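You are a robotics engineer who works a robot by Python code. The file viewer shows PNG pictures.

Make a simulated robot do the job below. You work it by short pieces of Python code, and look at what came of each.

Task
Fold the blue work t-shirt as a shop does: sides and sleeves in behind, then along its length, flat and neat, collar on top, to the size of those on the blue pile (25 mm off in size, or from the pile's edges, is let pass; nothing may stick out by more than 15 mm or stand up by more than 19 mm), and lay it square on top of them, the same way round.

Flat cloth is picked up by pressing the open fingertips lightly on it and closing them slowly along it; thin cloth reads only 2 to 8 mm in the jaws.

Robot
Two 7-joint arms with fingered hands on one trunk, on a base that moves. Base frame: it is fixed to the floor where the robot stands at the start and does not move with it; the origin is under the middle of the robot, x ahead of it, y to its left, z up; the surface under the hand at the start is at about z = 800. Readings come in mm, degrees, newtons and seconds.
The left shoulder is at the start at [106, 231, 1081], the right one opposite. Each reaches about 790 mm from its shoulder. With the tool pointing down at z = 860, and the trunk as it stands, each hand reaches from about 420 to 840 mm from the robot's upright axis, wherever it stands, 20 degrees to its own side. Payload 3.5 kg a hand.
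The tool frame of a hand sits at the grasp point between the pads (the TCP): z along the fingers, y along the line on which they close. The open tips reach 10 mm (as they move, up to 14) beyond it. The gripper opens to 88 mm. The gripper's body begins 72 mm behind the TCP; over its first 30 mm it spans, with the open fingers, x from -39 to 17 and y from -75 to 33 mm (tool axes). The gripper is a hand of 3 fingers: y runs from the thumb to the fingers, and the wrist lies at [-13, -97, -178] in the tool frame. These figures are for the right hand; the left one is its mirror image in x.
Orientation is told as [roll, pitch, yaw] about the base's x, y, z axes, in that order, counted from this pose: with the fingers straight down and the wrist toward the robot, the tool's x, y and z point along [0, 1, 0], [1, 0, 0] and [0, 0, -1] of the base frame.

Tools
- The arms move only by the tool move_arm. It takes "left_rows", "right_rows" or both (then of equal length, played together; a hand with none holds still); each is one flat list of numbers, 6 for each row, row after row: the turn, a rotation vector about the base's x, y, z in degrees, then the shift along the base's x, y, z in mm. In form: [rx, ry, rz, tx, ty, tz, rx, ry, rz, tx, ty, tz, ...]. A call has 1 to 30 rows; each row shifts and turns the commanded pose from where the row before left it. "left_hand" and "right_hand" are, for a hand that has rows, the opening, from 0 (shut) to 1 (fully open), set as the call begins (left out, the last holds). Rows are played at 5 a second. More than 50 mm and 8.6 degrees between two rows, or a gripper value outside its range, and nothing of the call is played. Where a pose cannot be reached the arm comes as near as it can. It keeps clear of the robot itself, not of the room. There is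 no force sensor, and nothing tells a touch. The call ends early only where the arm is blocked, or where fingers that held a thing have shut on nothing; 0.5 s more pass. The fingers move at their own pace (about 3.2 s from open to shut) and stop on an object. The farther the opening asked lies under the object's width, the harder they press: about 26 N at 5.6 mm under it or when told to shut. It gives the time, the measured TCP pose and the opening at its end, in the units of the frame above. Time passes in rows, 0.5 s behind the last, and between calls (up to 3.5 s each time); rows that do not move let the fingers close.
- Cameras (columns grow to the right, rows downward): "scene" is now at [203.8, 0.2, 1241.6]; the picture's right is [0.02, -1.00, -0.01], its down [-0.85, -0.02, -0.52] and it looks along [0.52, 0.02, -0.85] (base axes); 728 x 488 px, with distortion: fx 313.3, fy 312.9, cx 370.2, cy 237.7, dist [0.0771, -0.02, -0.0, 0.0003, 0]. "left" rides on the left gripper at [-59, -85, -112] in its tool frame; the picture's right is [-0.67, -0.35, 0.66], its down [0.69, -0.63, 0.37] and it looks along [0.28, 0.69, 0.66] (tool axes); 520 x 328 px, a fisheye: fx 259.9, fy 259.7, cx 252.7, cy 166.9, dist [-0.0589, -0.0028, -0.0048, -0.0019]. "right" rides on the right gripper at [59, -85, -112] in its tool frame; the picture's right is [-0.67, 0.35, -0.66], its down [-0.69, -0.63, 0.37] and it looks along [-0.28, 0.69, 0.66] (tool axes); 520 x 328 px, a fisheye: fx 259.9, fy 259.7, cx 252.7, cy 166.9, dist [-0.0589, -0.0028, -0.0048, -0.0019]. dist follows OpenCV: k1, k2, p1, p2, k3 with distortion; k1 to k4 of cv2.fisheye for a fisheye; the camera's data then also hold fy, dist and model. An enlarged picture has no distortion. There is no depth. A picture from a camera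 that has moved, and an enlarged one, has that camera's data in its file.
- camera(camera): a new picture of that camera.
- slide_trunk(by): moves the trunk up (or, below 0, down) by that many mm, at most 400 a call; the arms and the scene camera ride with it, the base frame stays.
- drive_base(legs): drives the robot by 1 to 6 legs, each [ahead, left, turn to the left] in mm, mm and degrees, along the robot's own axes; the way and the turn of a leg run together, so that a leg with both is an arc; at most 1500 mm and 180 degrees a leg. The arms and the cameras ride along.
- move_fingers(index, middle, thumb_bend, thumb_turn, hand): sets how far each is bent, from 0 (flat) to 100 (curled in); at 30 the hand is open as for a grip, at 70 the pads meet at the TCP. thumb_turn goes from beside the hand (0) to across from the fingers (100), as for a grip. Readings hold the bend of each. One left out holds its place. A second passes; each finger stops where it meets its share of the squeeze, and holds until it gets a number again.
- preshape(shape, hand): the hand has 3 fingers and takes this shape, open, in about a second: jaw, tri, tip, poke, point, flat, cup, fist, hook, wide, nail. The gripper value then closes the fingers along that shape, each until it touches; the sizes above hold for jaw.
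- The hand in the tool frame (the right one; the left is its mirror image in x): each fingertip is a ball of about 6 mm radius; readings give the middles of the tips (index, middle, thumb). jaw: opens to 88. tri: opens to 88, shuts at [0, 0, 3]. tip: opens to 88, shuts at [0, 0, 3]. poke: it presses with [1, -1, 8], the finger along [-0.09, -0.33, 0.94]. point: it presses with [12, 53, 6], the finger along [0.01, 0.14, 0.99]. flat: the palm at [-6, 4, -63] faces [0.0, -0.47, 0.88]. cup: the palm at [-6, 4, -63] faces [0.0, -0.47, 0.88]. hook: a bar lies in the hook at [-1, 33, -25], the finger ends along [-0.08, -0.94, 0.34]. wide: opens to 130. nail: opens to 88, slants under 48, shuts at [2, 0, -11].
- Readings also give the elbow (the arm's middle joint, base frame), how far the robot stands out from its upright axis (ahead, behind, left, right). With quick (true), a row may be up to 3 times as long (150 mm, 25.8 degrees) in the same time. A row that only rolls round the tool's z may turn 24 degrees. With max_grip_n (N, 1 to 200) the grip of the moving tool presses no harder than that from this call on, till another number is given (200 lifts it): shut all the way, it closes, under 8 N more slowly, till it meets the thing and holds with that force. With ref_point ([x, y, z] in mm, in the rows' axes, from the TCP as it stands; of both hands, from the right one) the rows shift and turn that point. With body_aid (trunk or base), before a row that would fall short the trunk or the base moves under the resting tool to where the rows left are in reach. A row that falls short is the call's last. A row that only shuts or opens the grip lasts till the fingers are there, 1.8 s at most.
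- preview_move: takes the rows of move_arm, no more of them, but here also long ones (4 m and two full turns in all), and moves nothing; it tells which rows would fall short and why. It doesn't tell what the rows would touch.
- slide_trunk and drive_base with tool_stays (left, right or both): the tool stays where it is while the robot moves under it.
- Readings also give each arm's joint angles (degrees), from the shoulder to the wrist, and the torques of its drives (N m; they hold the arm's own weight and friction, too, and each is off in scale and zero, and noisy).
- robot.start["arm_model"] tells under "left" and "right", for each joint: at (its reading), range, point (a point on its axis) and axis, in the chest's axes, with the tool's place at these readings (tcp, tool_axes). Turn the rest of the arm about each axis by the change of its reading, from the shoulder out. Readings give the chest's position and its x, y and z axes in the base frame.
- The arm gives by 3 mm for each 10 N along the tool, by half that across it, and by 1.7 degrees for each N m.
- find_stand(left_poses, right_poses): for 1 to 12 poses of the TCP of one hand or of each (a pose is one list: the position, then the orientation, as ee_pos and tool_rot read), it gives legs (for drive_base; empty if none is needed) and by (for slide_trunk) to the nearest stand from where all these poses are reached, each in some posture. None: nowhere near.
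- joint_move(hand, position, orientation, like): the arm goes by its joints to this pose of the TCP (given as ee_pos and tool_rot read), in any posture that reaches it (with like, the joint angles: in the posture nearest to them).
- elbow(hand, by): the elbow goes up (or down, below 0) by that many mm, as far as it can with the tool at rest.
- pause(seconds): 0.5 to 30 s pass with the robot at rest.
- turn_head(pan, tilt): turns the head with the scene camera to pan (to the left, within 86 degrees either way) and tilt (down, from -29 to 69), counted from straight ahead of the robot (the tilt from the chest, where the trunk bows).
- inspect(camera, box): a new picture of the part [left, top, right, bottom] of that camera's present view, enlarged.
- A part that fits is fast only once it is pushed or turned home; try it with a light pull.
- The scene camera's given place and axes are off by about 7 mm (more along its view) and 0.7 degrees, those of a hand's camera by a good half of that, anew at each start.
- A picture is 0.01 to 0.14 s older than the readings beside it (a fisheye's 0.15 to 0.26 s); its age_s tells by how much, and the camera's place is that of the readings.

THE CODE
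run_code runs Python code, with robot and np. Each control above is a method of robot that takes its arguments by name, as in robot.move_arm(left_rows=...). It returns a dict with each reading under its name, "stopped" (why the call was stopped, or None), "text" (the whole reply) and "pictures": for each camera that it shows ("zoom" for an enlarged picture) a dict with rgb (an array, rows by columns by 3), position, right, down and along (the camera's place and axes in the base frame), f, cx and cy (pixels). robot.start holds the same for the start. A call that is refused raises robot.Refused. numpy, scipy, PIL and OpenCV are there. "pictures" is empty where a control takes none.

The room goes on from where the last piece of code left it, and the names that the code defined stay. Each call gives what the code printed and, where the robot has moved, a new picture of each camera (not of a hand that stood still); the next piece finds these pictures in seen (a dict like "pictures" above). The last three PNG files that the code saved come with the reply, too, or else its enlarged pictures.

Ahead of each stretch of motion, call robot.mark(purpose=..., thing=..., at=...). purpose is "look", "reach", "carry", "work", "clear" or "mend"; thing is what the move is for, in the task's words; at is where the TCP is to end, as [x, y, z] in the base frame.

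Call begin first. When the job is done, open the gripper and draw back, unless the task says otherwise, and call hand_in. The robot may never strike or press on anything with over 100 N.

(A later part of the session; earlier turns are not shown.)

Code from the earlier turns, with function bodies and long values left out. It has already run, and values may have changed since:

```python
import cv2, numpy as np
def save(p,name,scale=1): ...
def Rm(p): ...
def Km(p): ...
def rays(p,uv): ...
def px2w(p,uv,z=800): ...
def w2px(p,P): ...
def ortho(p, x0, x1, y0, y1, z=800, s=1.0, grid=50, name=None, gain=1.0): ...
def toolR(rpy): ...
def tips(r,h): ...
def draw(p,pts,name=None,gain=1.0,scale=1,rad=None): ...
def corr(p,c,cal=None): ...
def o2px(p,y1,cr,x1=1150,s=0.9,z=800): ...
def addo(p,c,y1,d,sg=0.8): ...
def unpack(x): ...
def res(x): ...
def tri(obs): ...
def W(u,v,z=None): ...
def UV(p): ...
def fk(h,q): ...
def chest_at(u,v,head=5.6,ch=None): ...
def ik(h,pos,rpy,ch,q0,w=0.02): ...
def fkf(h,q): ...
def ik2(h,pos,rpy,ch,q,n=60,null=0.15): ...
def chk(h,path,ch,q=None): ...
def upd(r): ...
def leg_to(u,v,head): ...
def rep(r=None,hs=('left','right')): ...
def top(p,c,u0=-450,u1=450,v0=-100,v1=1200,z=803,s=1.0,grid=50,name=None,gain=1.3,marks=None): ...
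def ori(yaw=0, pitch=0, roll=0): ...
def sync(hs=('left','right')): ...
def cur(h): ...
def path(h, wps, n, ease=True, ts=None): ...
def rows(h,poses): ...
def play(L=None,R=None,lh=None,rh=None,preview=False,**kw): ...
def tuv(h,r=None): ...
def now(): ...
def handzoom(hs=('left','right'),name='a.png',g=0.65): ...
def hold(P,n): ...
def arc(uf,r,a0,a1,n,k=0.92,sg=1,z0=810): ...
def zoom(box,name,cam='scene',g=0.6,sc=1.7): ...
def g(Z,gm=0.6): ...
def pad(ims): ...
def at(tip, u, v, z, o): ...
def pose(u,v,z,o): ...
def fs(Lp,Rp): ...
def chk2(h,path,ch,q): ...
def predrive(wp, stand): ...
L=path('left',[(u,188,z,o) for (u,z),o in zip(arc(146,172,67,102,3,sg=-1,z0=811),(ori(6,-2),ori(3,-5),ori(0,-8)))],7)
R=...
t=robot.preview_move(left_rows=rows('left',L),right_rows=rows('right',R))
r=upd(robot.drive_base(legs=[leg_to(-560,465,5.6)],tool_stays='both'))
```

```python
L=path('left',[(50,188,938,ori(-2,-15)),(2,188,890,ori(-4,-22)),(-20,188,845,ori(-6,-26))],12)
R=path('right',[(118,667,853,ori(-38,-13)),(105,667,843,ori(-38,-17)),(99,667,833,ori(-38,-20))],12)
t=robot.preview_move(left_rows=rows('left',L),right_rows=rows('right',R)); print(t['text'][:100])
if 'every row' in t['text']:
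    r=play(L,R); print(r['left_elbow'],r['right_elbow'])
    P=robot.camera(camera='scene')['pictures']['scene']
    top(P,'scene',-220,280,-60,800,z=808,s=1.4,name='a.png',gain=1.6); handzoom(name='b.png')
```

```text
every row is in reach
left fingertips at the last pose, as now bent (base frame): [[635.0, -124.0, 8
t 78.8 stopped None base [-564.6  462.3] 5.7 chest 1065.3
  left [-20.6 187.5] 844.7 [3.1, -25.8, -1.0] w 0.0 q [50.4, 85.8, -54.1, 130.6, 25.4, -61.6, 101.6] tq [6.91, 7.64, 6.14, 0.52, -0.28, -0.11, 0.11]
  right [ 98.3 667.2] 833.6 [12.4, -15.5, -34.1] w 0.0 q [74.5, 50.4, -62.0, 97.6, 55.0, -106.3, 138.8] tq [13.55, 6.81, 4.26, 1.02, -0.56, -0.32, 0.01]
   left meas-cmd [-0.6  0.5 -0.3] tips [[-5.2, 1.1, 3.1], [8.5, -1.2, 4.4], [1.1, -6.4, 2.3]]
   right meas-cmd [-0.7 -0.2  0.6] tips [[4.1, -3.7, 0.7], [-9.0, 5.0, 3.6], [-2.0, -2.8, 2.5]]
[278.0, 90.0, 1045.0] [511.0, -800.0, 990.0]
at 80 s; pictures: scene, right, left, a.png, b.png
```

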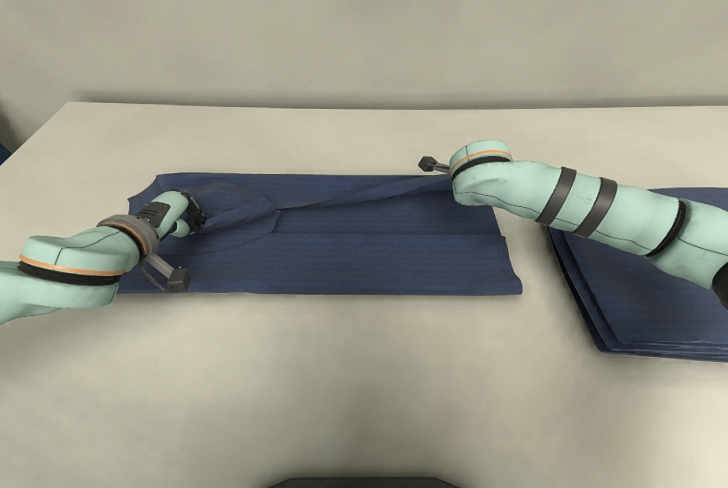

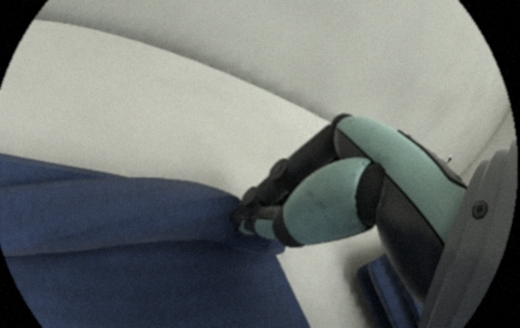

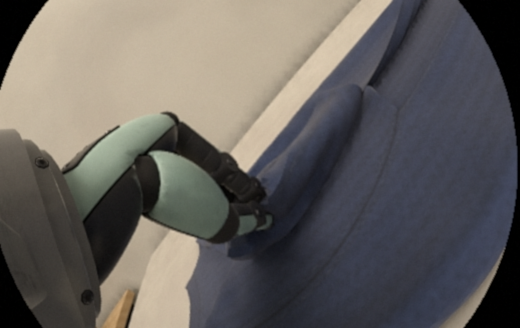

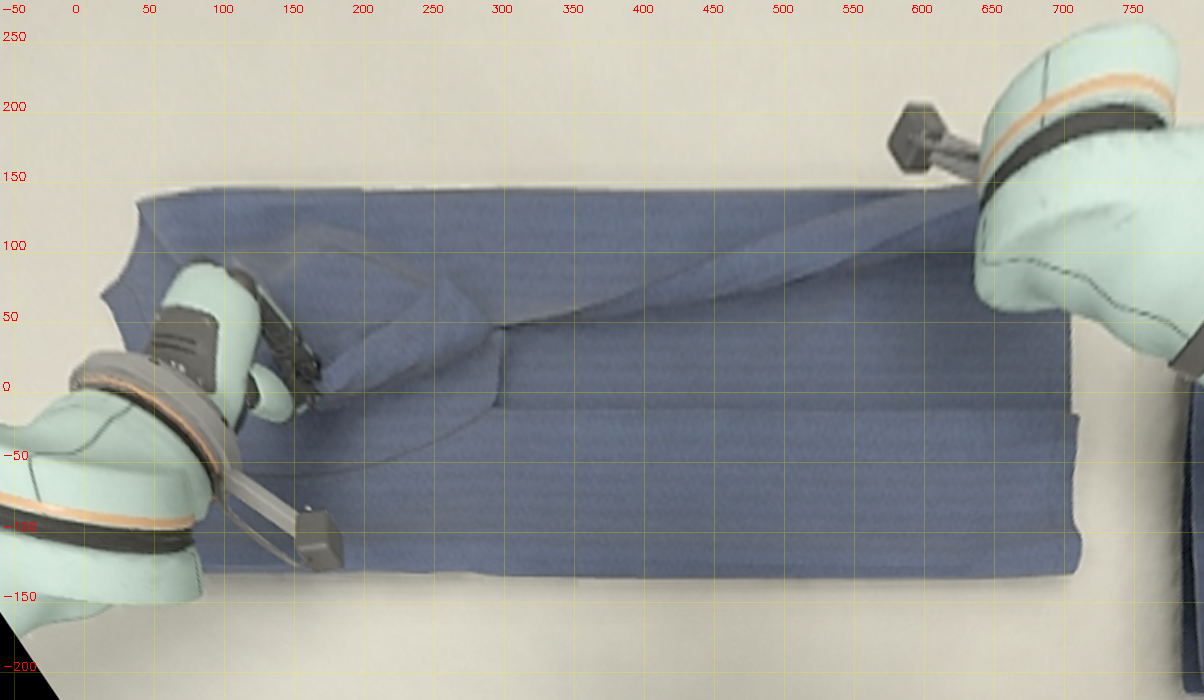

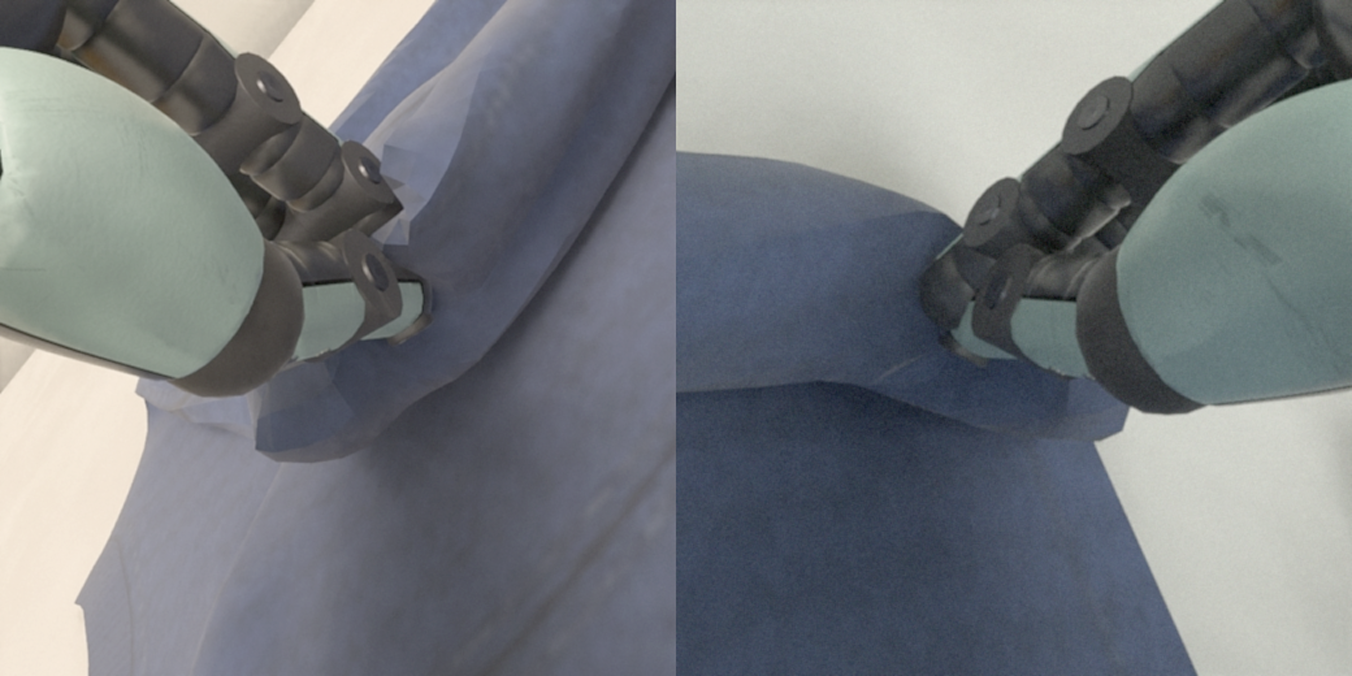

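```python
L=path('left',[(-31,188,840,None)],3); R=path('right',[(87,667,830,None)],3)
r=play(L,R)
robot.mark(purpose='clear',thing='far side of the blue work t-shirt',at=W(-5,230,900).tolist())
L=path('left',[(-31,188,846,None),(-40,190,866,ori(-4,-18)),(-5,230,900,ori(0,20))],15,ts=[.25,.45,1],ease=False)
R=path('right',[(87,667,836,None),(76,660,858,ori(-32,-12)),(70,600,900,ori(0,20))],15,ts=[.25,.45,1],ease=False)
t=play(L,R,preview=True)
if 'every row' in t['text']:
    r=play(L,R,lh=1,rh=1)
    zoom([130,140,320,260],'b.png'); zoom([330,140,520,260],'c.png');
```

```text
t 84.5 stopped None base [-564.6  462.3] 5.7 chest 1065.0
  left [-31.2 187.3] 840.3 [3.0, -25.8, -1.0] w 0.0 q [50.2, 87.1, -56.0, 132.5, 23.2, -62.2, 104.4] tq [7.46, 7.6, 6.02, 0.58, -0.22, -0.13, 0.09]
  right [ 86.6 666.6] 830.3 [12.5, -15.5, -34.1] w 0.0 q [73.3, 51.1, -61.8, 100.5, 55.4, -108.5, 140.9] tq [13.11, 6.47, 4.21, 0.95, -0.58, -0.36, 0.02]
   left meas-cmd [-0.3  0.6  0.3] tips [[-5.2, 1.1, 3.1], [8.5, -1.2, 4.4], [1.1, -6.4, 2.3]]
   right meas-cmd [-0.5  0.3  0.3] tips [[4.1, -3.7, 0.7], [-9.0, 5.0, 3.6], [-2.0, -2.8, 2.5]]
left_rows 15 max step 11.9 4.6
right_rows 15 max step 11.2 5.4
every row is in reach
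left fingertips at the last pose, as now bent (base frame): [[653.0, -164.0, 897.0], [649.0, -150.0, 896.0], [646.0, -159.0, 900.0]]
right fingertips at the last pose, as now bent (base frame): [[759.0, -515.0, 901.0], [767.0, -528.0, 895.0], [760.0, -522.0, 900.0]]
t 89.7 stopped None base [-564.6  462.3] 5.7 chest 1065.1
  left [ -5.2 229.9] 900.3 [0.0, 20.0, 5.4] w 81.5 q [87.8, 70.2, -63.3, 101.1, 110.6, -98.0, 81.0] tq [11.19, 4.58, 7.08, -0.78, 0.03, 0.18, 0.1]
  right [ 69.2 599.2] 900.5 [-0.1, 20.3, 5.9] w 85.5 q [90.0, 44.2, -54.9, 75.7, 104.6, -109.9, 82.4] tq [15.36, 7.02, 3.97, 0.92, -0.23, 0.15, 0.02]
   left meas-cmd [-0.2  0.1  0.3] tips [[-5.1, 49.9, 2.0], [9.2, 50.7, 2.6], [0.4, -50.6, 1.0]]
   right meas-cmd [-0.9  0.7  0.5] tips [[4.8, 48.7, 2.0], [-8.9, 50.0, 2.9], [-1.0, -50.6, 1.2]]
at 91 s; pictures: scene, right, left, b.png, c.png
```

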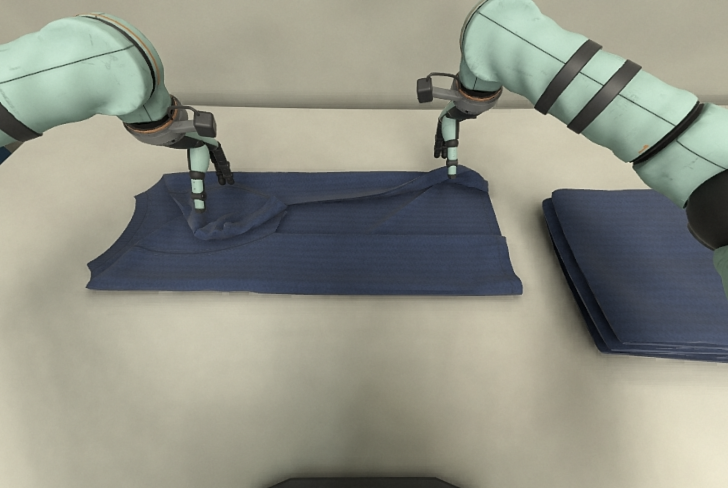

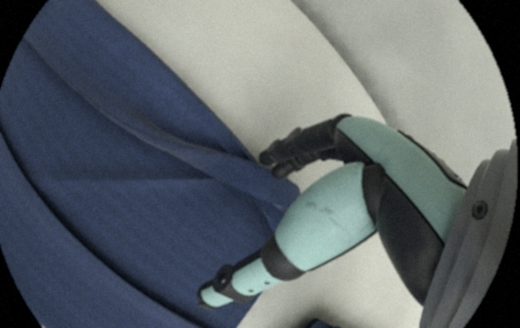

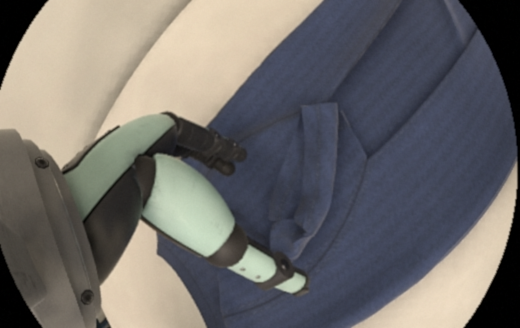

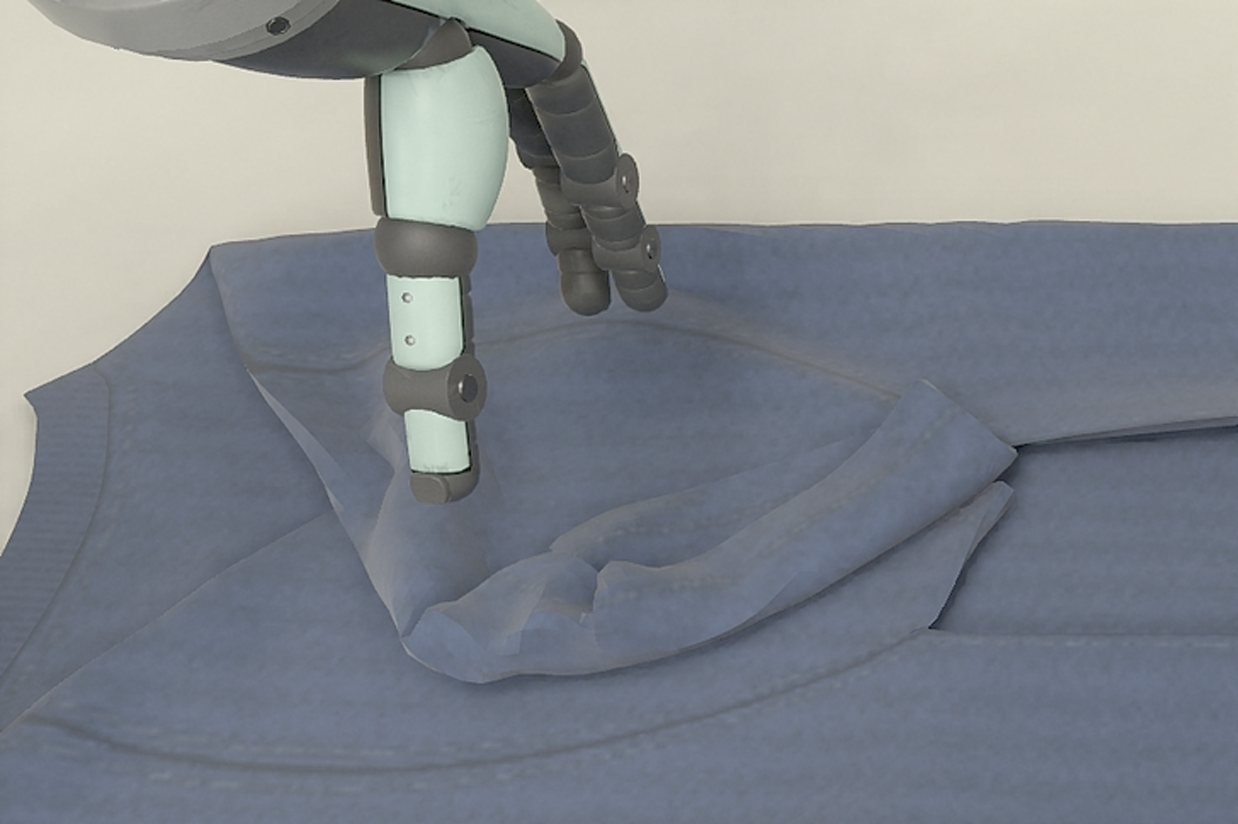

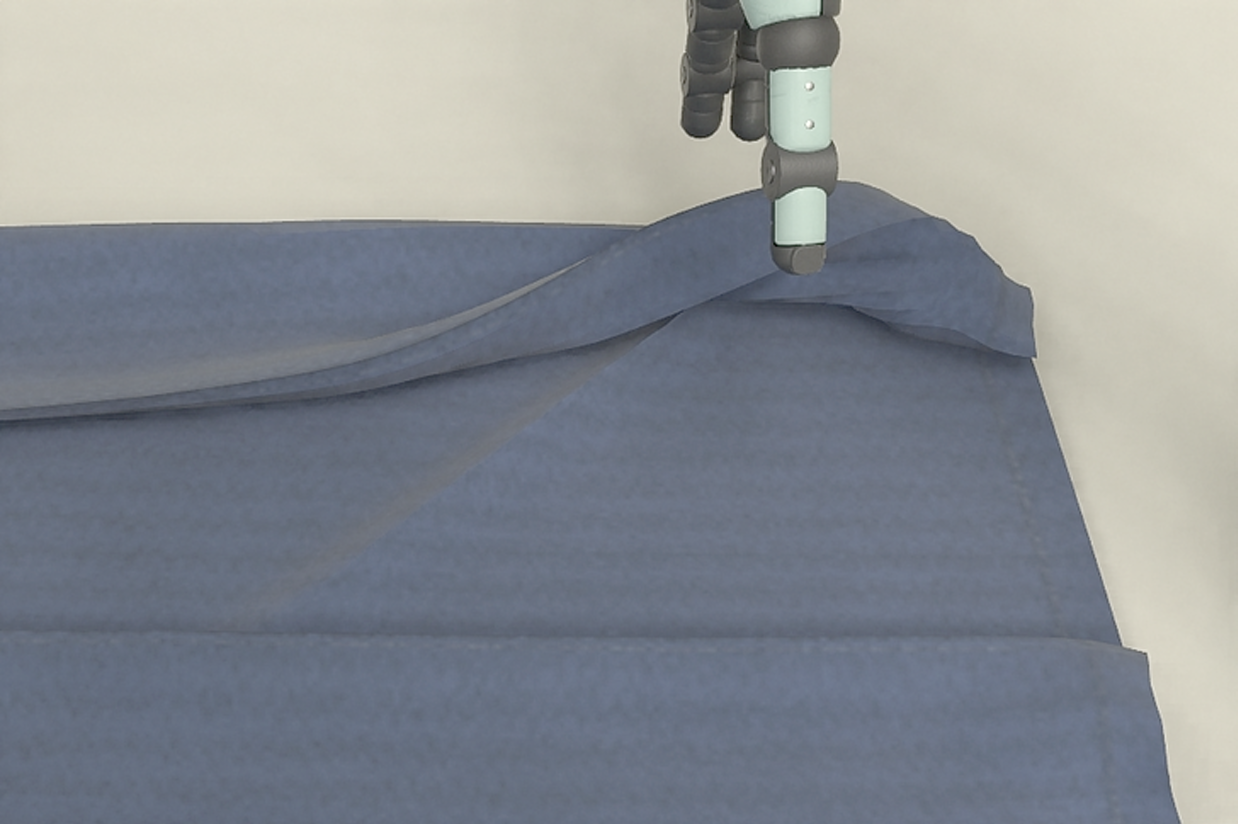

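```python
Ps=seen['scene']; Ls=seen['left']; Rs=seen['right']
top(Ps,'scene',-220,280,-60,800,z=808,s=1.4,name='a.png',gain=1.6)
Za=robot.inspect(camera='scene',box=[170,170,300,255])['pictures']['zoom']
Zb=robot.inspect(camera='scene',box=[390,150,510,230])['pictures']['zoom']
Zl=robot.inspect(camera='left',box=[220,90,390,280])['pictures']['zoom']
Zr_=robot.inspect(camera='right',box=[130,100,310,260])['pictures']['zoom']
save(np.vstack([pad([g(Za),g(Zl)]),pad([g(Zb),g(Zr_)])]),'b.png'); print(Za['rgb'].shape,Zl['rgb'].shape)
a=np.hstack([top(Ps,'scene',-100,170,80,330,z=822,s=2,grid=20,gain=1.6),top(Ls,'left',-100,170,80,330,z=822,s=2,grid=20,gain=1.6)])
b=np.hstack([top(Ps,'scene',10,200,480,730,z=822,s=2,grid=20,gain=1.6),top(Rs,'right',10,200,480,730,z=822,s=2,grid=20,gain=1.6)])
save(np.vstack([a,b]),'c.png')
```

```text
(485, 728, 3) (520, 520, 3)
at 93 s; pictures: a.png, b.png, c.png
```

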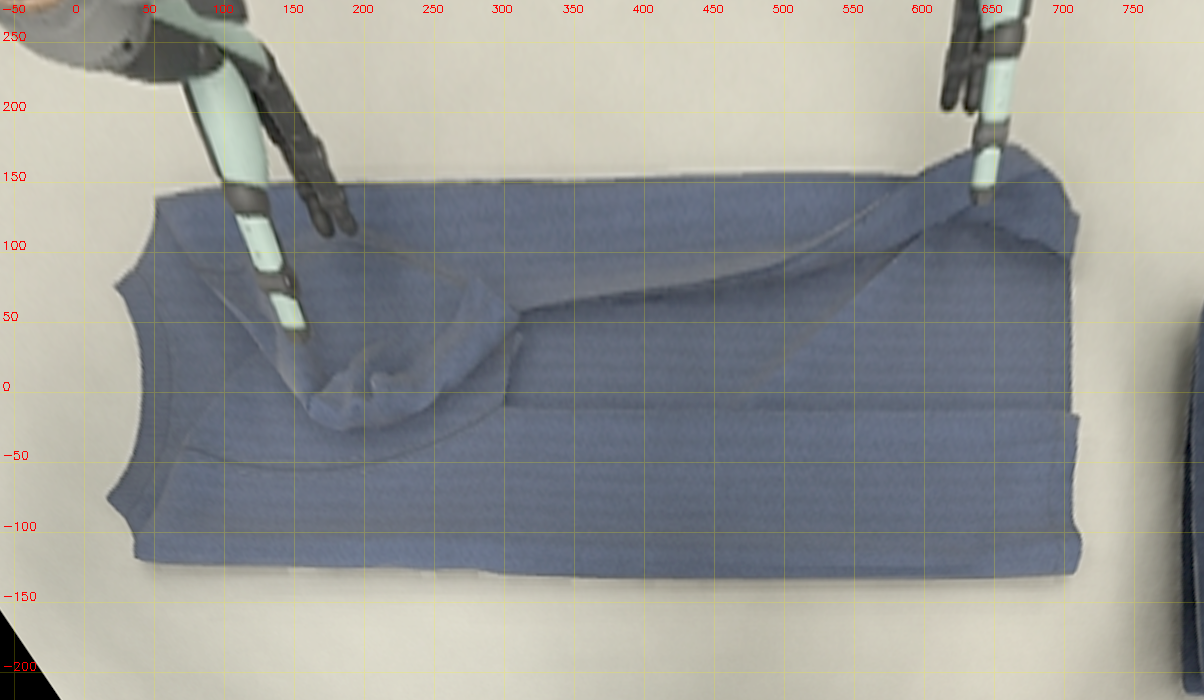

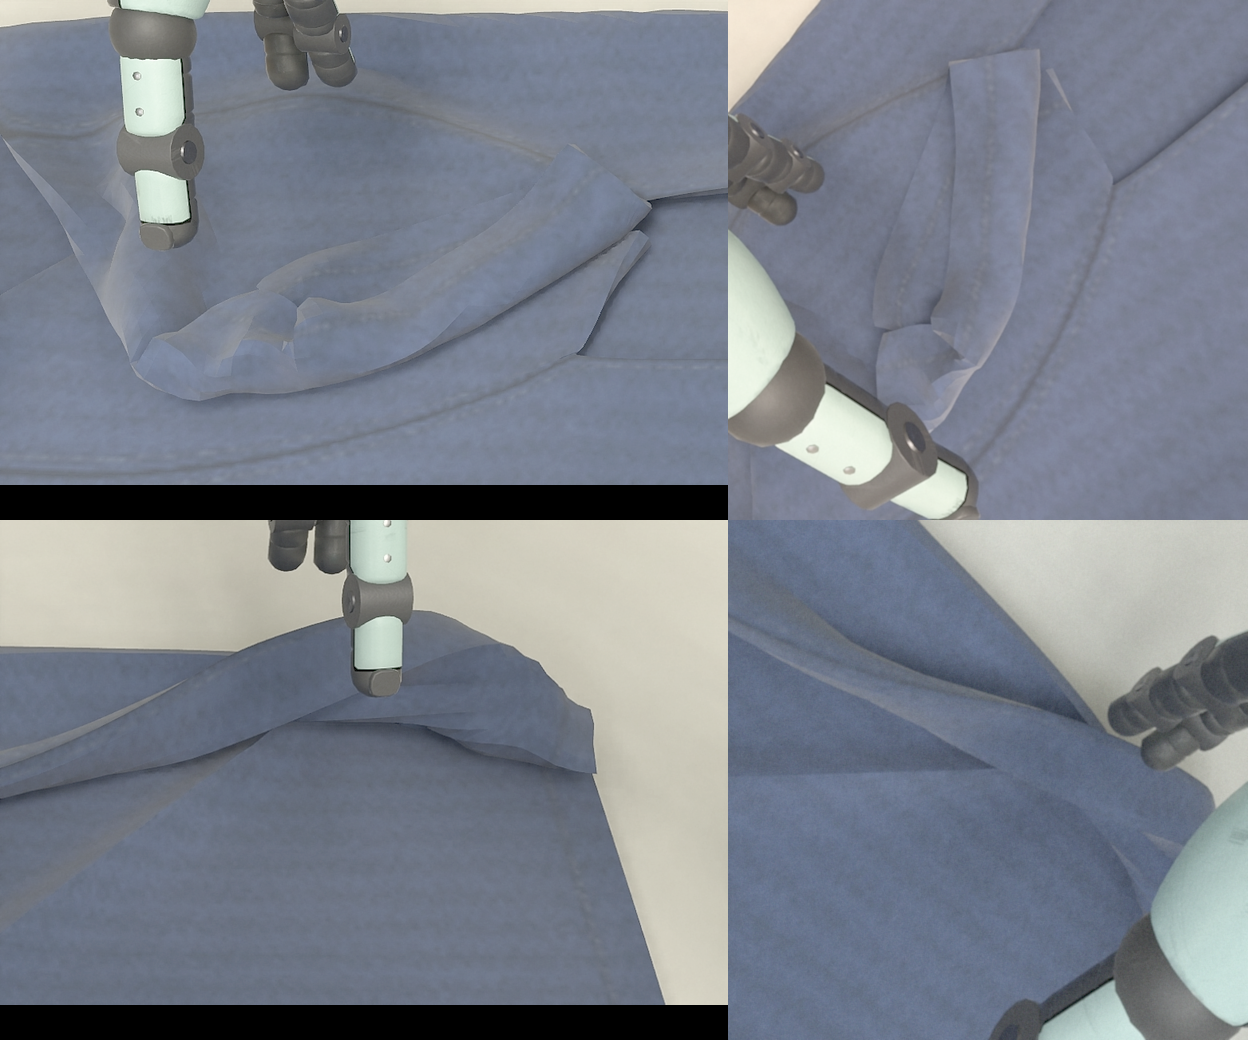

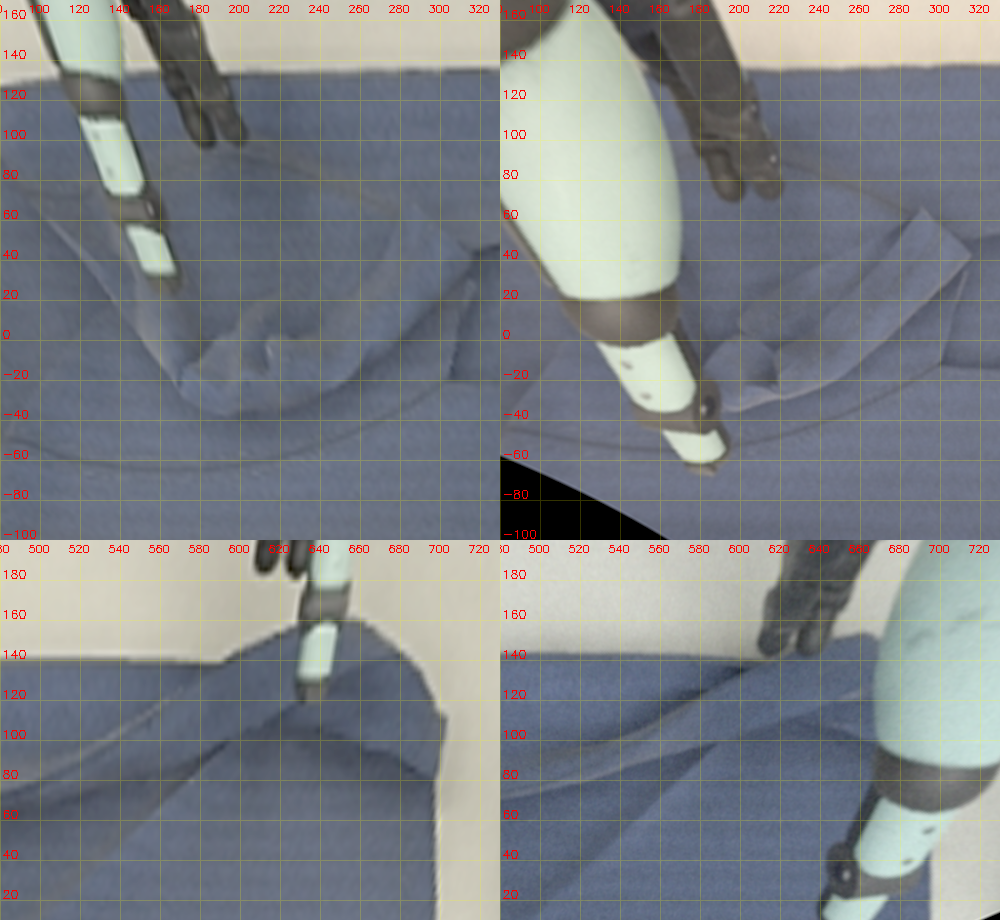

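```python
for nm,o in (('nl',[(Za,'scene',(572,143)),(Zl,'left',(221,62))]),('crease',[(Za,'scene',(651,205)),(Zl,'left',(312,49))]),('inner',[(Za,'scene',(258,289)),(Zl,'left',(147,325))]),('outer',[(Za,'scene',(300,298)),(Zl,'left',(204,320))]),('neararmpit',[(Za,'scene',(578,354)),(Zl,'left',(386,181))])):
    X,e=tri(o); print(nm,UV(X),X[2].round(1),e)
FL=[2,50,2.5]; FR=[-2,50,2.5]
oL=ori(0,20); oR=ori(0,20)
robot.mark(purpose='work',thing='smooth the curled far cuff and hem corner of the blue work t-shirt',at=W(*at(FL,-100,180,822,oL)[:3]).tolist())
L1=path('left',[at(FL,88,266,850,oL),at(FL,90,268,821,oL)],8); R1=path('right',[at(FR,126,490,852,oR),at(FR,126,480,821,oR)],8)
t=play(L1,R1,preview=True)
if 'every row' in t['text']:
    r=play(L1,R1)
    Zl=robot.inspect(camera='left',box=[190,70,400,300])['pictures']['zoom']
    Zr_=robot.inspect(camera='right',box=[190,120,400,328])['pictures']['zoom']
    save(pad([g(Zl),g(Zr_)]),'a.png',1.3); zoom([330,140,520,260],'c.png')
```

```text
nl [ 59.6 290.2] 832.1 [0.3, 0.3]
crease [ 42.2 316.2] 820.9 [0.2, 0.2]
inner [  8.5 196.6] 817.6 [0.0, 0.0]
outer [ -8.9 221.7] 834.5 [0.9, 0.9]
neararmpit [ -9.7 299.8] 808.9 [0.7, 0.7]
left_rows 8 max step 16.1 0.0
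right_rows 8 max step 24.7 0.0
every row is in reach
left fingertips at the last pose, as now bent (base frame): [[751.0, -194.0, 821.0], [750.0, -181.0, 821.0], [657.0, -199.0, 857.0]]
right fingertips at the last pose, as now bent (base frame): [[806.0, -388.0, 822.0], [808.0, -402.0, 821.0], [713.0, -402.0, 857.0]]
t 95.4 stopped None base [-564.6  462.3] 5.7 chest 1065.1
  left [ 43.3 269.1] 840.6 [0.1, 19.8, 5.4] w 81.5 q [85.6, 56.5, -65.4, 86.9, 101.0, -93.1, 77.2] tq [12.75, 5.51, 6.65, 0.31, 0.0, 0.19, 0.15]
  right [ 79.3 477.4] 841.2 [-0.1, 20.2, 5.7] w 85.5 q [93.0, 23.3, -59.8, 57.7, 93.7, -101.6, 82.6] tq [16.11, 5.99, 3.4, 1.4, -0.18, 0.15, 0.04]
   left meas-cmd [-0.6  0.8  0.1] tips [[-5.1, 49.9, 2.0], [9.2, 50.7, 2.6], [0.4, -50.6, 1.0]]
   right meas-cmd [-0.6  0.5  0.7] tips [[4.8, 48.7, 2.0], [-8.9, 50.0, 2.9], [-1.0, -50.6, 1.2]]
at 97 s; pictures: scene, right, left, a.png, c.png
```

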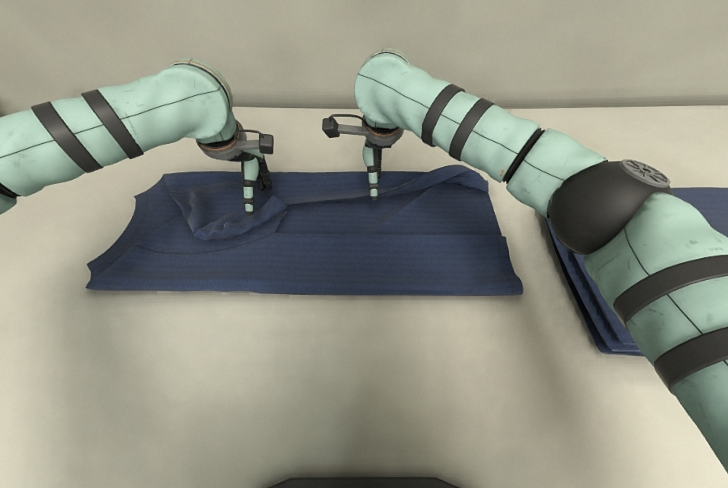

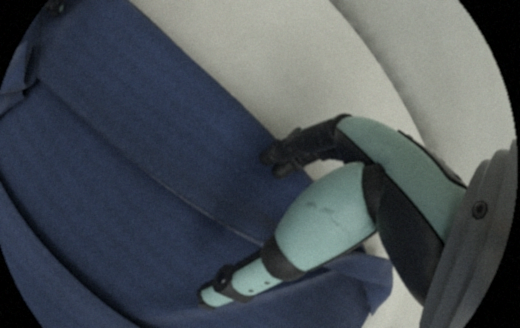

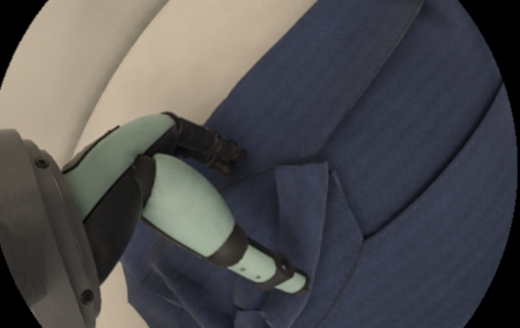

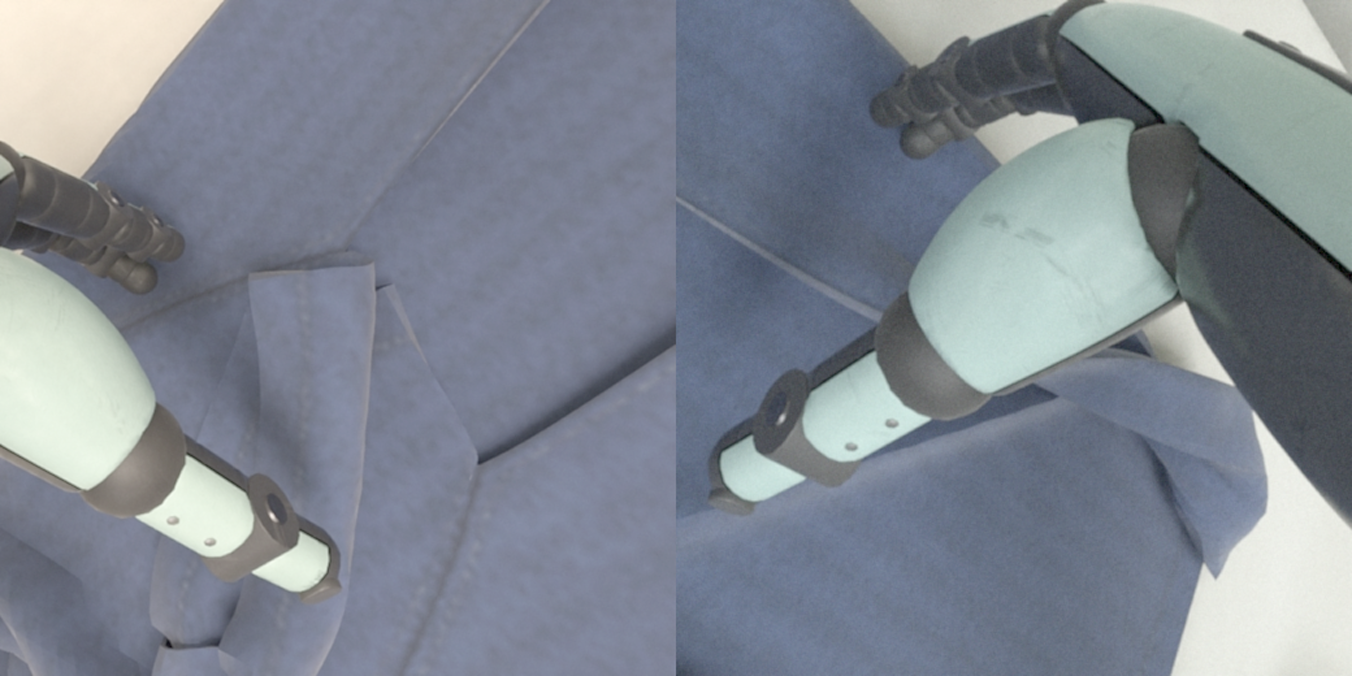

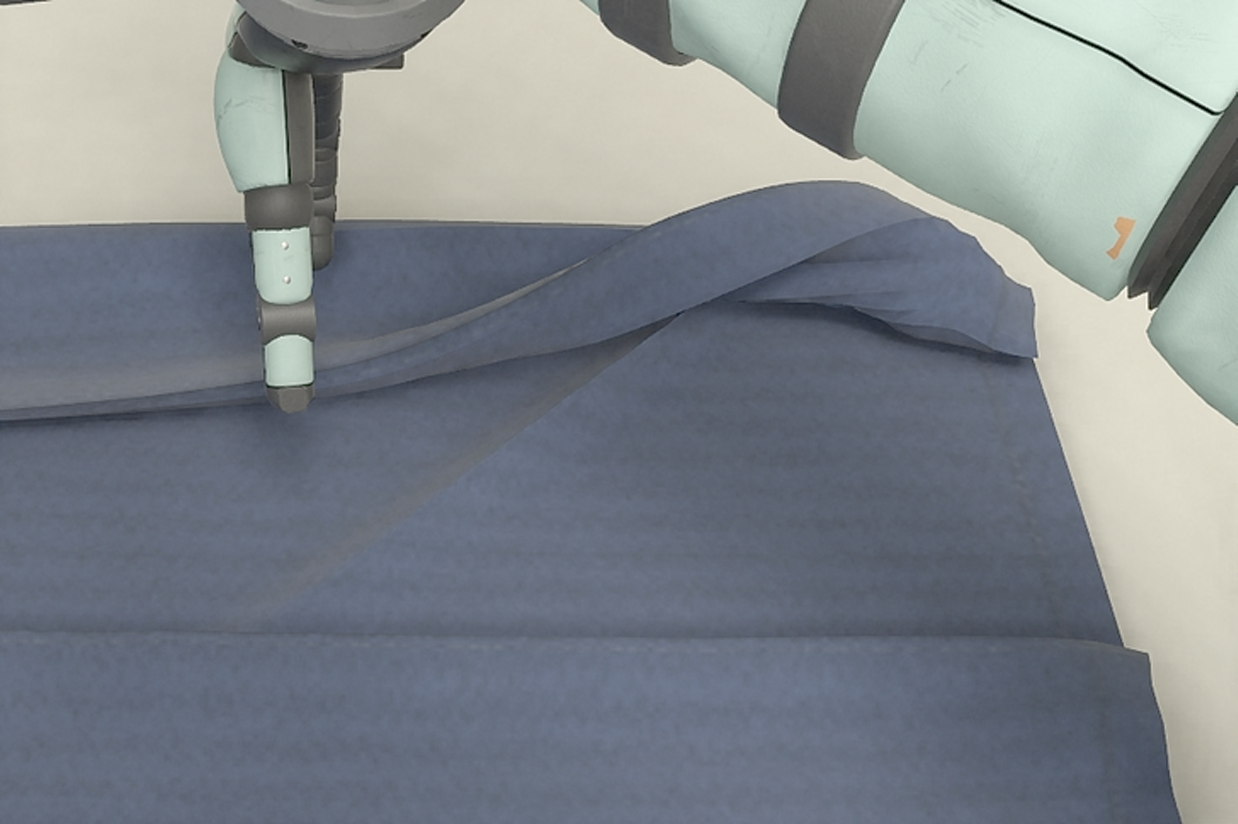

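```python
L1=path('left',[at(FL,50,268,819,oL),at(FL,8,250,818,oL),at(FL,-15,232,818,oL)],9)
R1=path('right',[at(FR,90,505,817,oR),at(FR,76,550,816,oR),at(FR,72,600,816,oR)],9)
r=play(L1,R1)
zoom([130,140,320,260],'b.png'); zoom([360,140,530,260],'c.png');
```

```text
t 101.3 stopped None base [-564.6  462.3] 5.7 chest 1065.1
  left [-61.8 233.1] 837.6 [0.1, 19.8, 5.4] w 82.9 q [78.9, 74.5, -65.1, 115.6, 99.8, -90.5, 88.0] tq [10.05, 5.62, 6.8, -0.35, 0.02, 0.06, 0.12]
  right [ 24.7 597.5] 836.0 [-0.1, 20.0, 5.7] w 85.5 q [81.6, 48.0, -57.8, 89.9, 97.9, -103.9, 89.0] tq [14.85, 5.79, 4.28, 0.63, -0.12, -0.03, 0.01]
   left meas-cmd [-0.8  0.8  0.1] tips [[-5.1, 49.9, 2.0], [9.2, 50.7, 2.6], [0.4, -50.6, 1.0]]
   right meas-cmd [-1.2  0.4  0.5] tips [[4.8, 48.7, 2.0], [-8.9, 50.0, 2.9], [-1.0, -50.6, 1.2]]
at 101 s; pictures: scene, right, left, b.png, c.png
```

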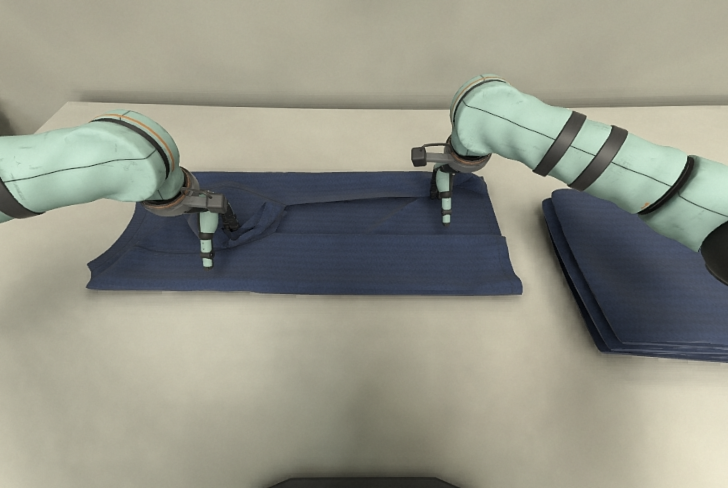

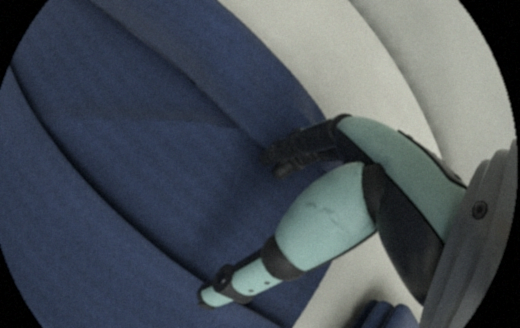

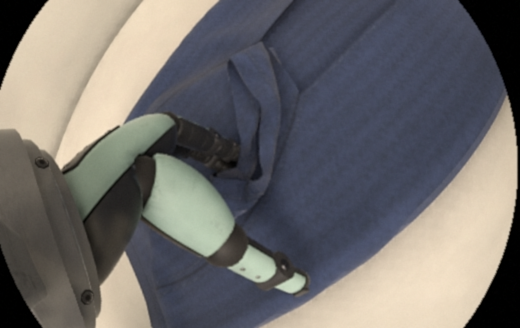

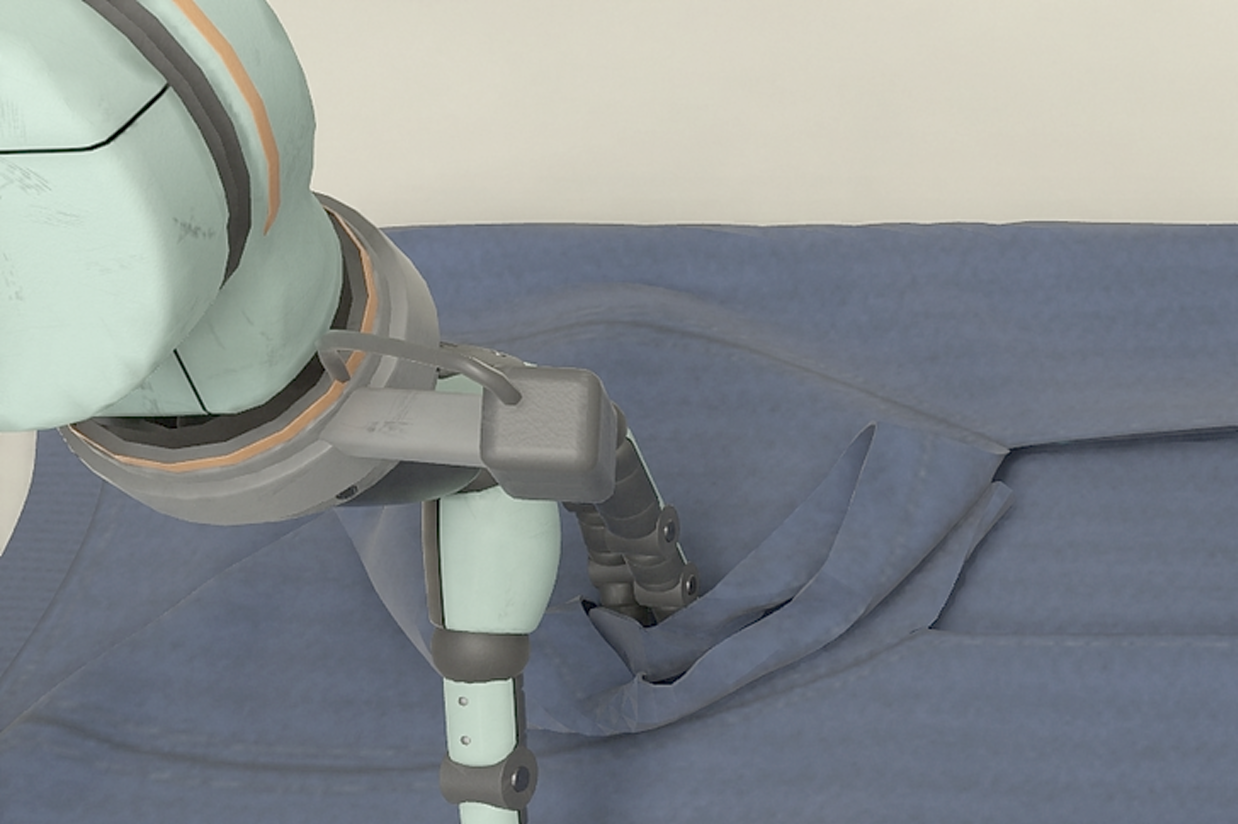

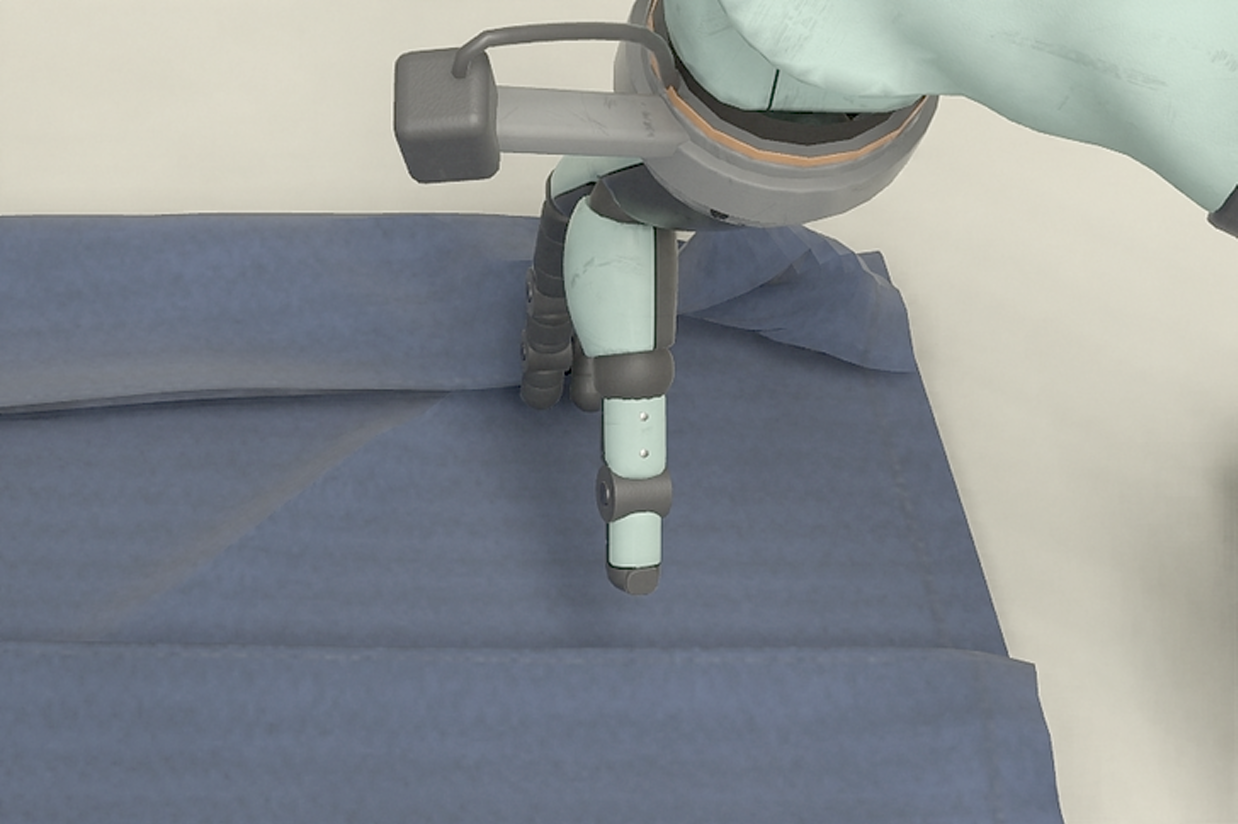

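```python
Zr_=robot.inspect(camera='right',box=[200,80,360,230])['pictures']['zoom']; save(g(Zr_,0.5),'a.png',2)
b=np.hstack([top(seen['scene'],'scene',10,200,480,730,z=815,s=2.5,grid=20,gain=1.6),top(seen['right'],'right',10,200,480,730,z=815,s=2.5,grid=20,gain=1.9)]); save(b,'b.png')
```

```text
at 101 s; pictures: a.png, b.png
```

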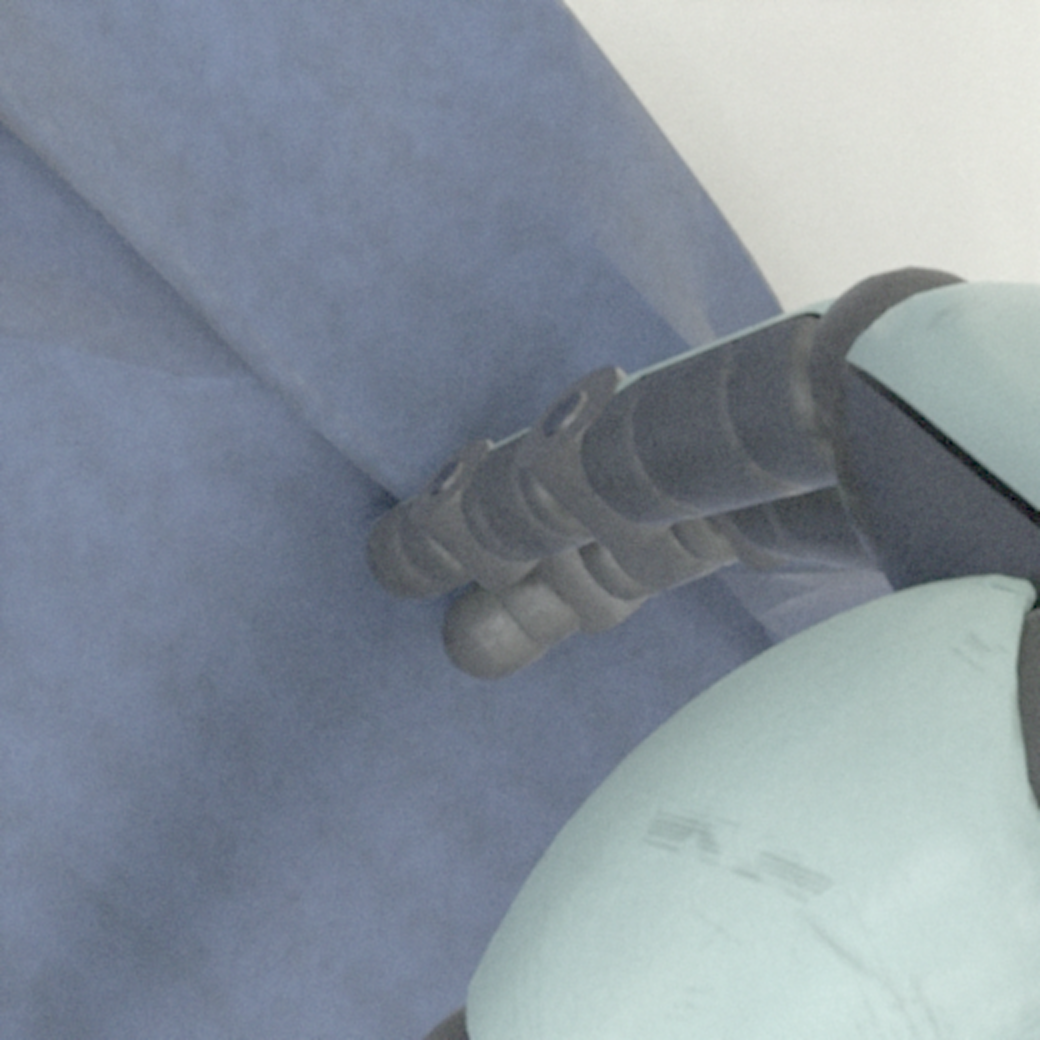

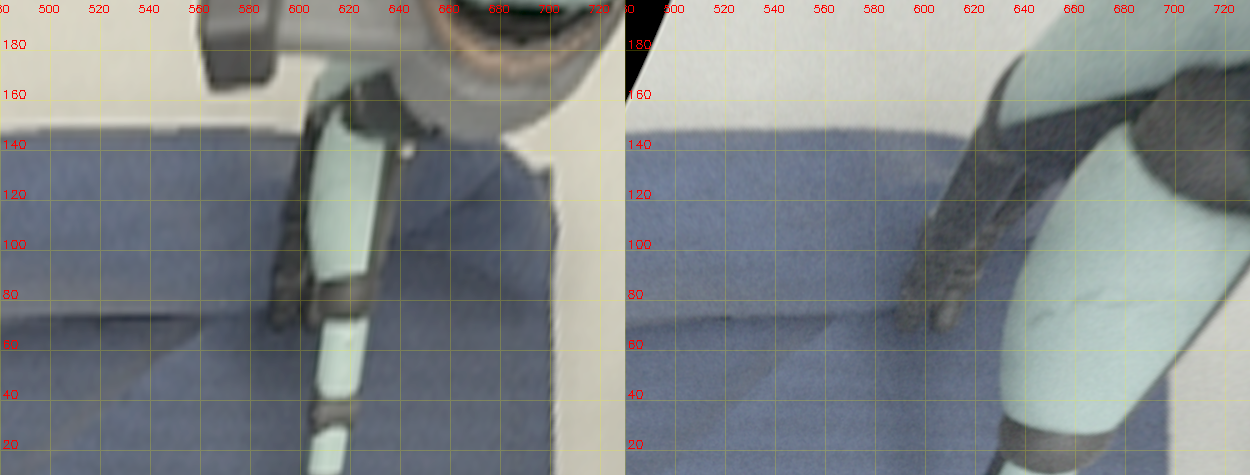

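```python
L1=path('left',[at(FL,-40,212,818,oL),at(FL,-70,192,818,oL),at(FL,-108,180,821,oL)],14)
R1=path('right',[at(FR,92,590,827,oR),at(FR,126,598,820,oR),at(FR,116,625,817,oR),at(FR,92,652,816,oR)],14)
t=play(L1,R1,preview=True)
if 'every row' in t['text']:
    r=play(L1,R1)
    zoom([130,140,320,280],'b.png'); zoom([390,140,540,245],'c.png');
    Zr_=robot.inspect(camera='right',box=[200,80,360,230])['pictures']['zoom']; save(g(Zr_,0.5),'a.png',1.5)
```

```text
left_rows 14 max step 9.9 0.0
right_rows 14 max step 13.6 0.0
every row is in reach
left fingertips at the last pose, as now bent (base frame): [[546.0, -126.0, 822.0], [544.0, -112.0, 821.0], [451.0, -130.0, 857.0]]
right fingertips at the last pose, as now bent (base frame): [[789.0, -562.0, 817.0], [791.0, -576.0, 816.0], [696.0, -576.0, 853.0]]
t 104.5 stopped None base [-564.6  462.3] 5.7 chest 1065.2
  left [-154.3  181.2] 840.6 [0.1, 19.8, 5.4] w 82.9 q [70.1, 94.9, -62.3, 135.2, 97.2, -80.8, 86.5] tq [7.35, 5.56, 5.74, -0.71, 0.08, 0.02, 0.09]
  right [ 45.2 649.5] 835.7 [-0.1, 19.9, 5.7] w 85.5 q [79.2, 52.0, -54.9, 85.6, 97.8, -101.0, 79.0] tq [14.88, 6.62, 4.16, 0.71, -0.06, 0.0, -0.01]
   left meas-cmd [-0.3  0.8  0.1] tips [[-5.1, 49.9, 2.0], [9.2, 50.7, 2.6], [0.4, -50.6, 1.0]]
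   right meas-cmd [-0.7  0.4  0.2] tips [[4.8, 48.7, 2.0], [-8.9, 50.0, 2.9], [-1.0, -50.6, 1.2]]
at 104 s; pictures: scene, right, left, b.png, c.png, a.png
```

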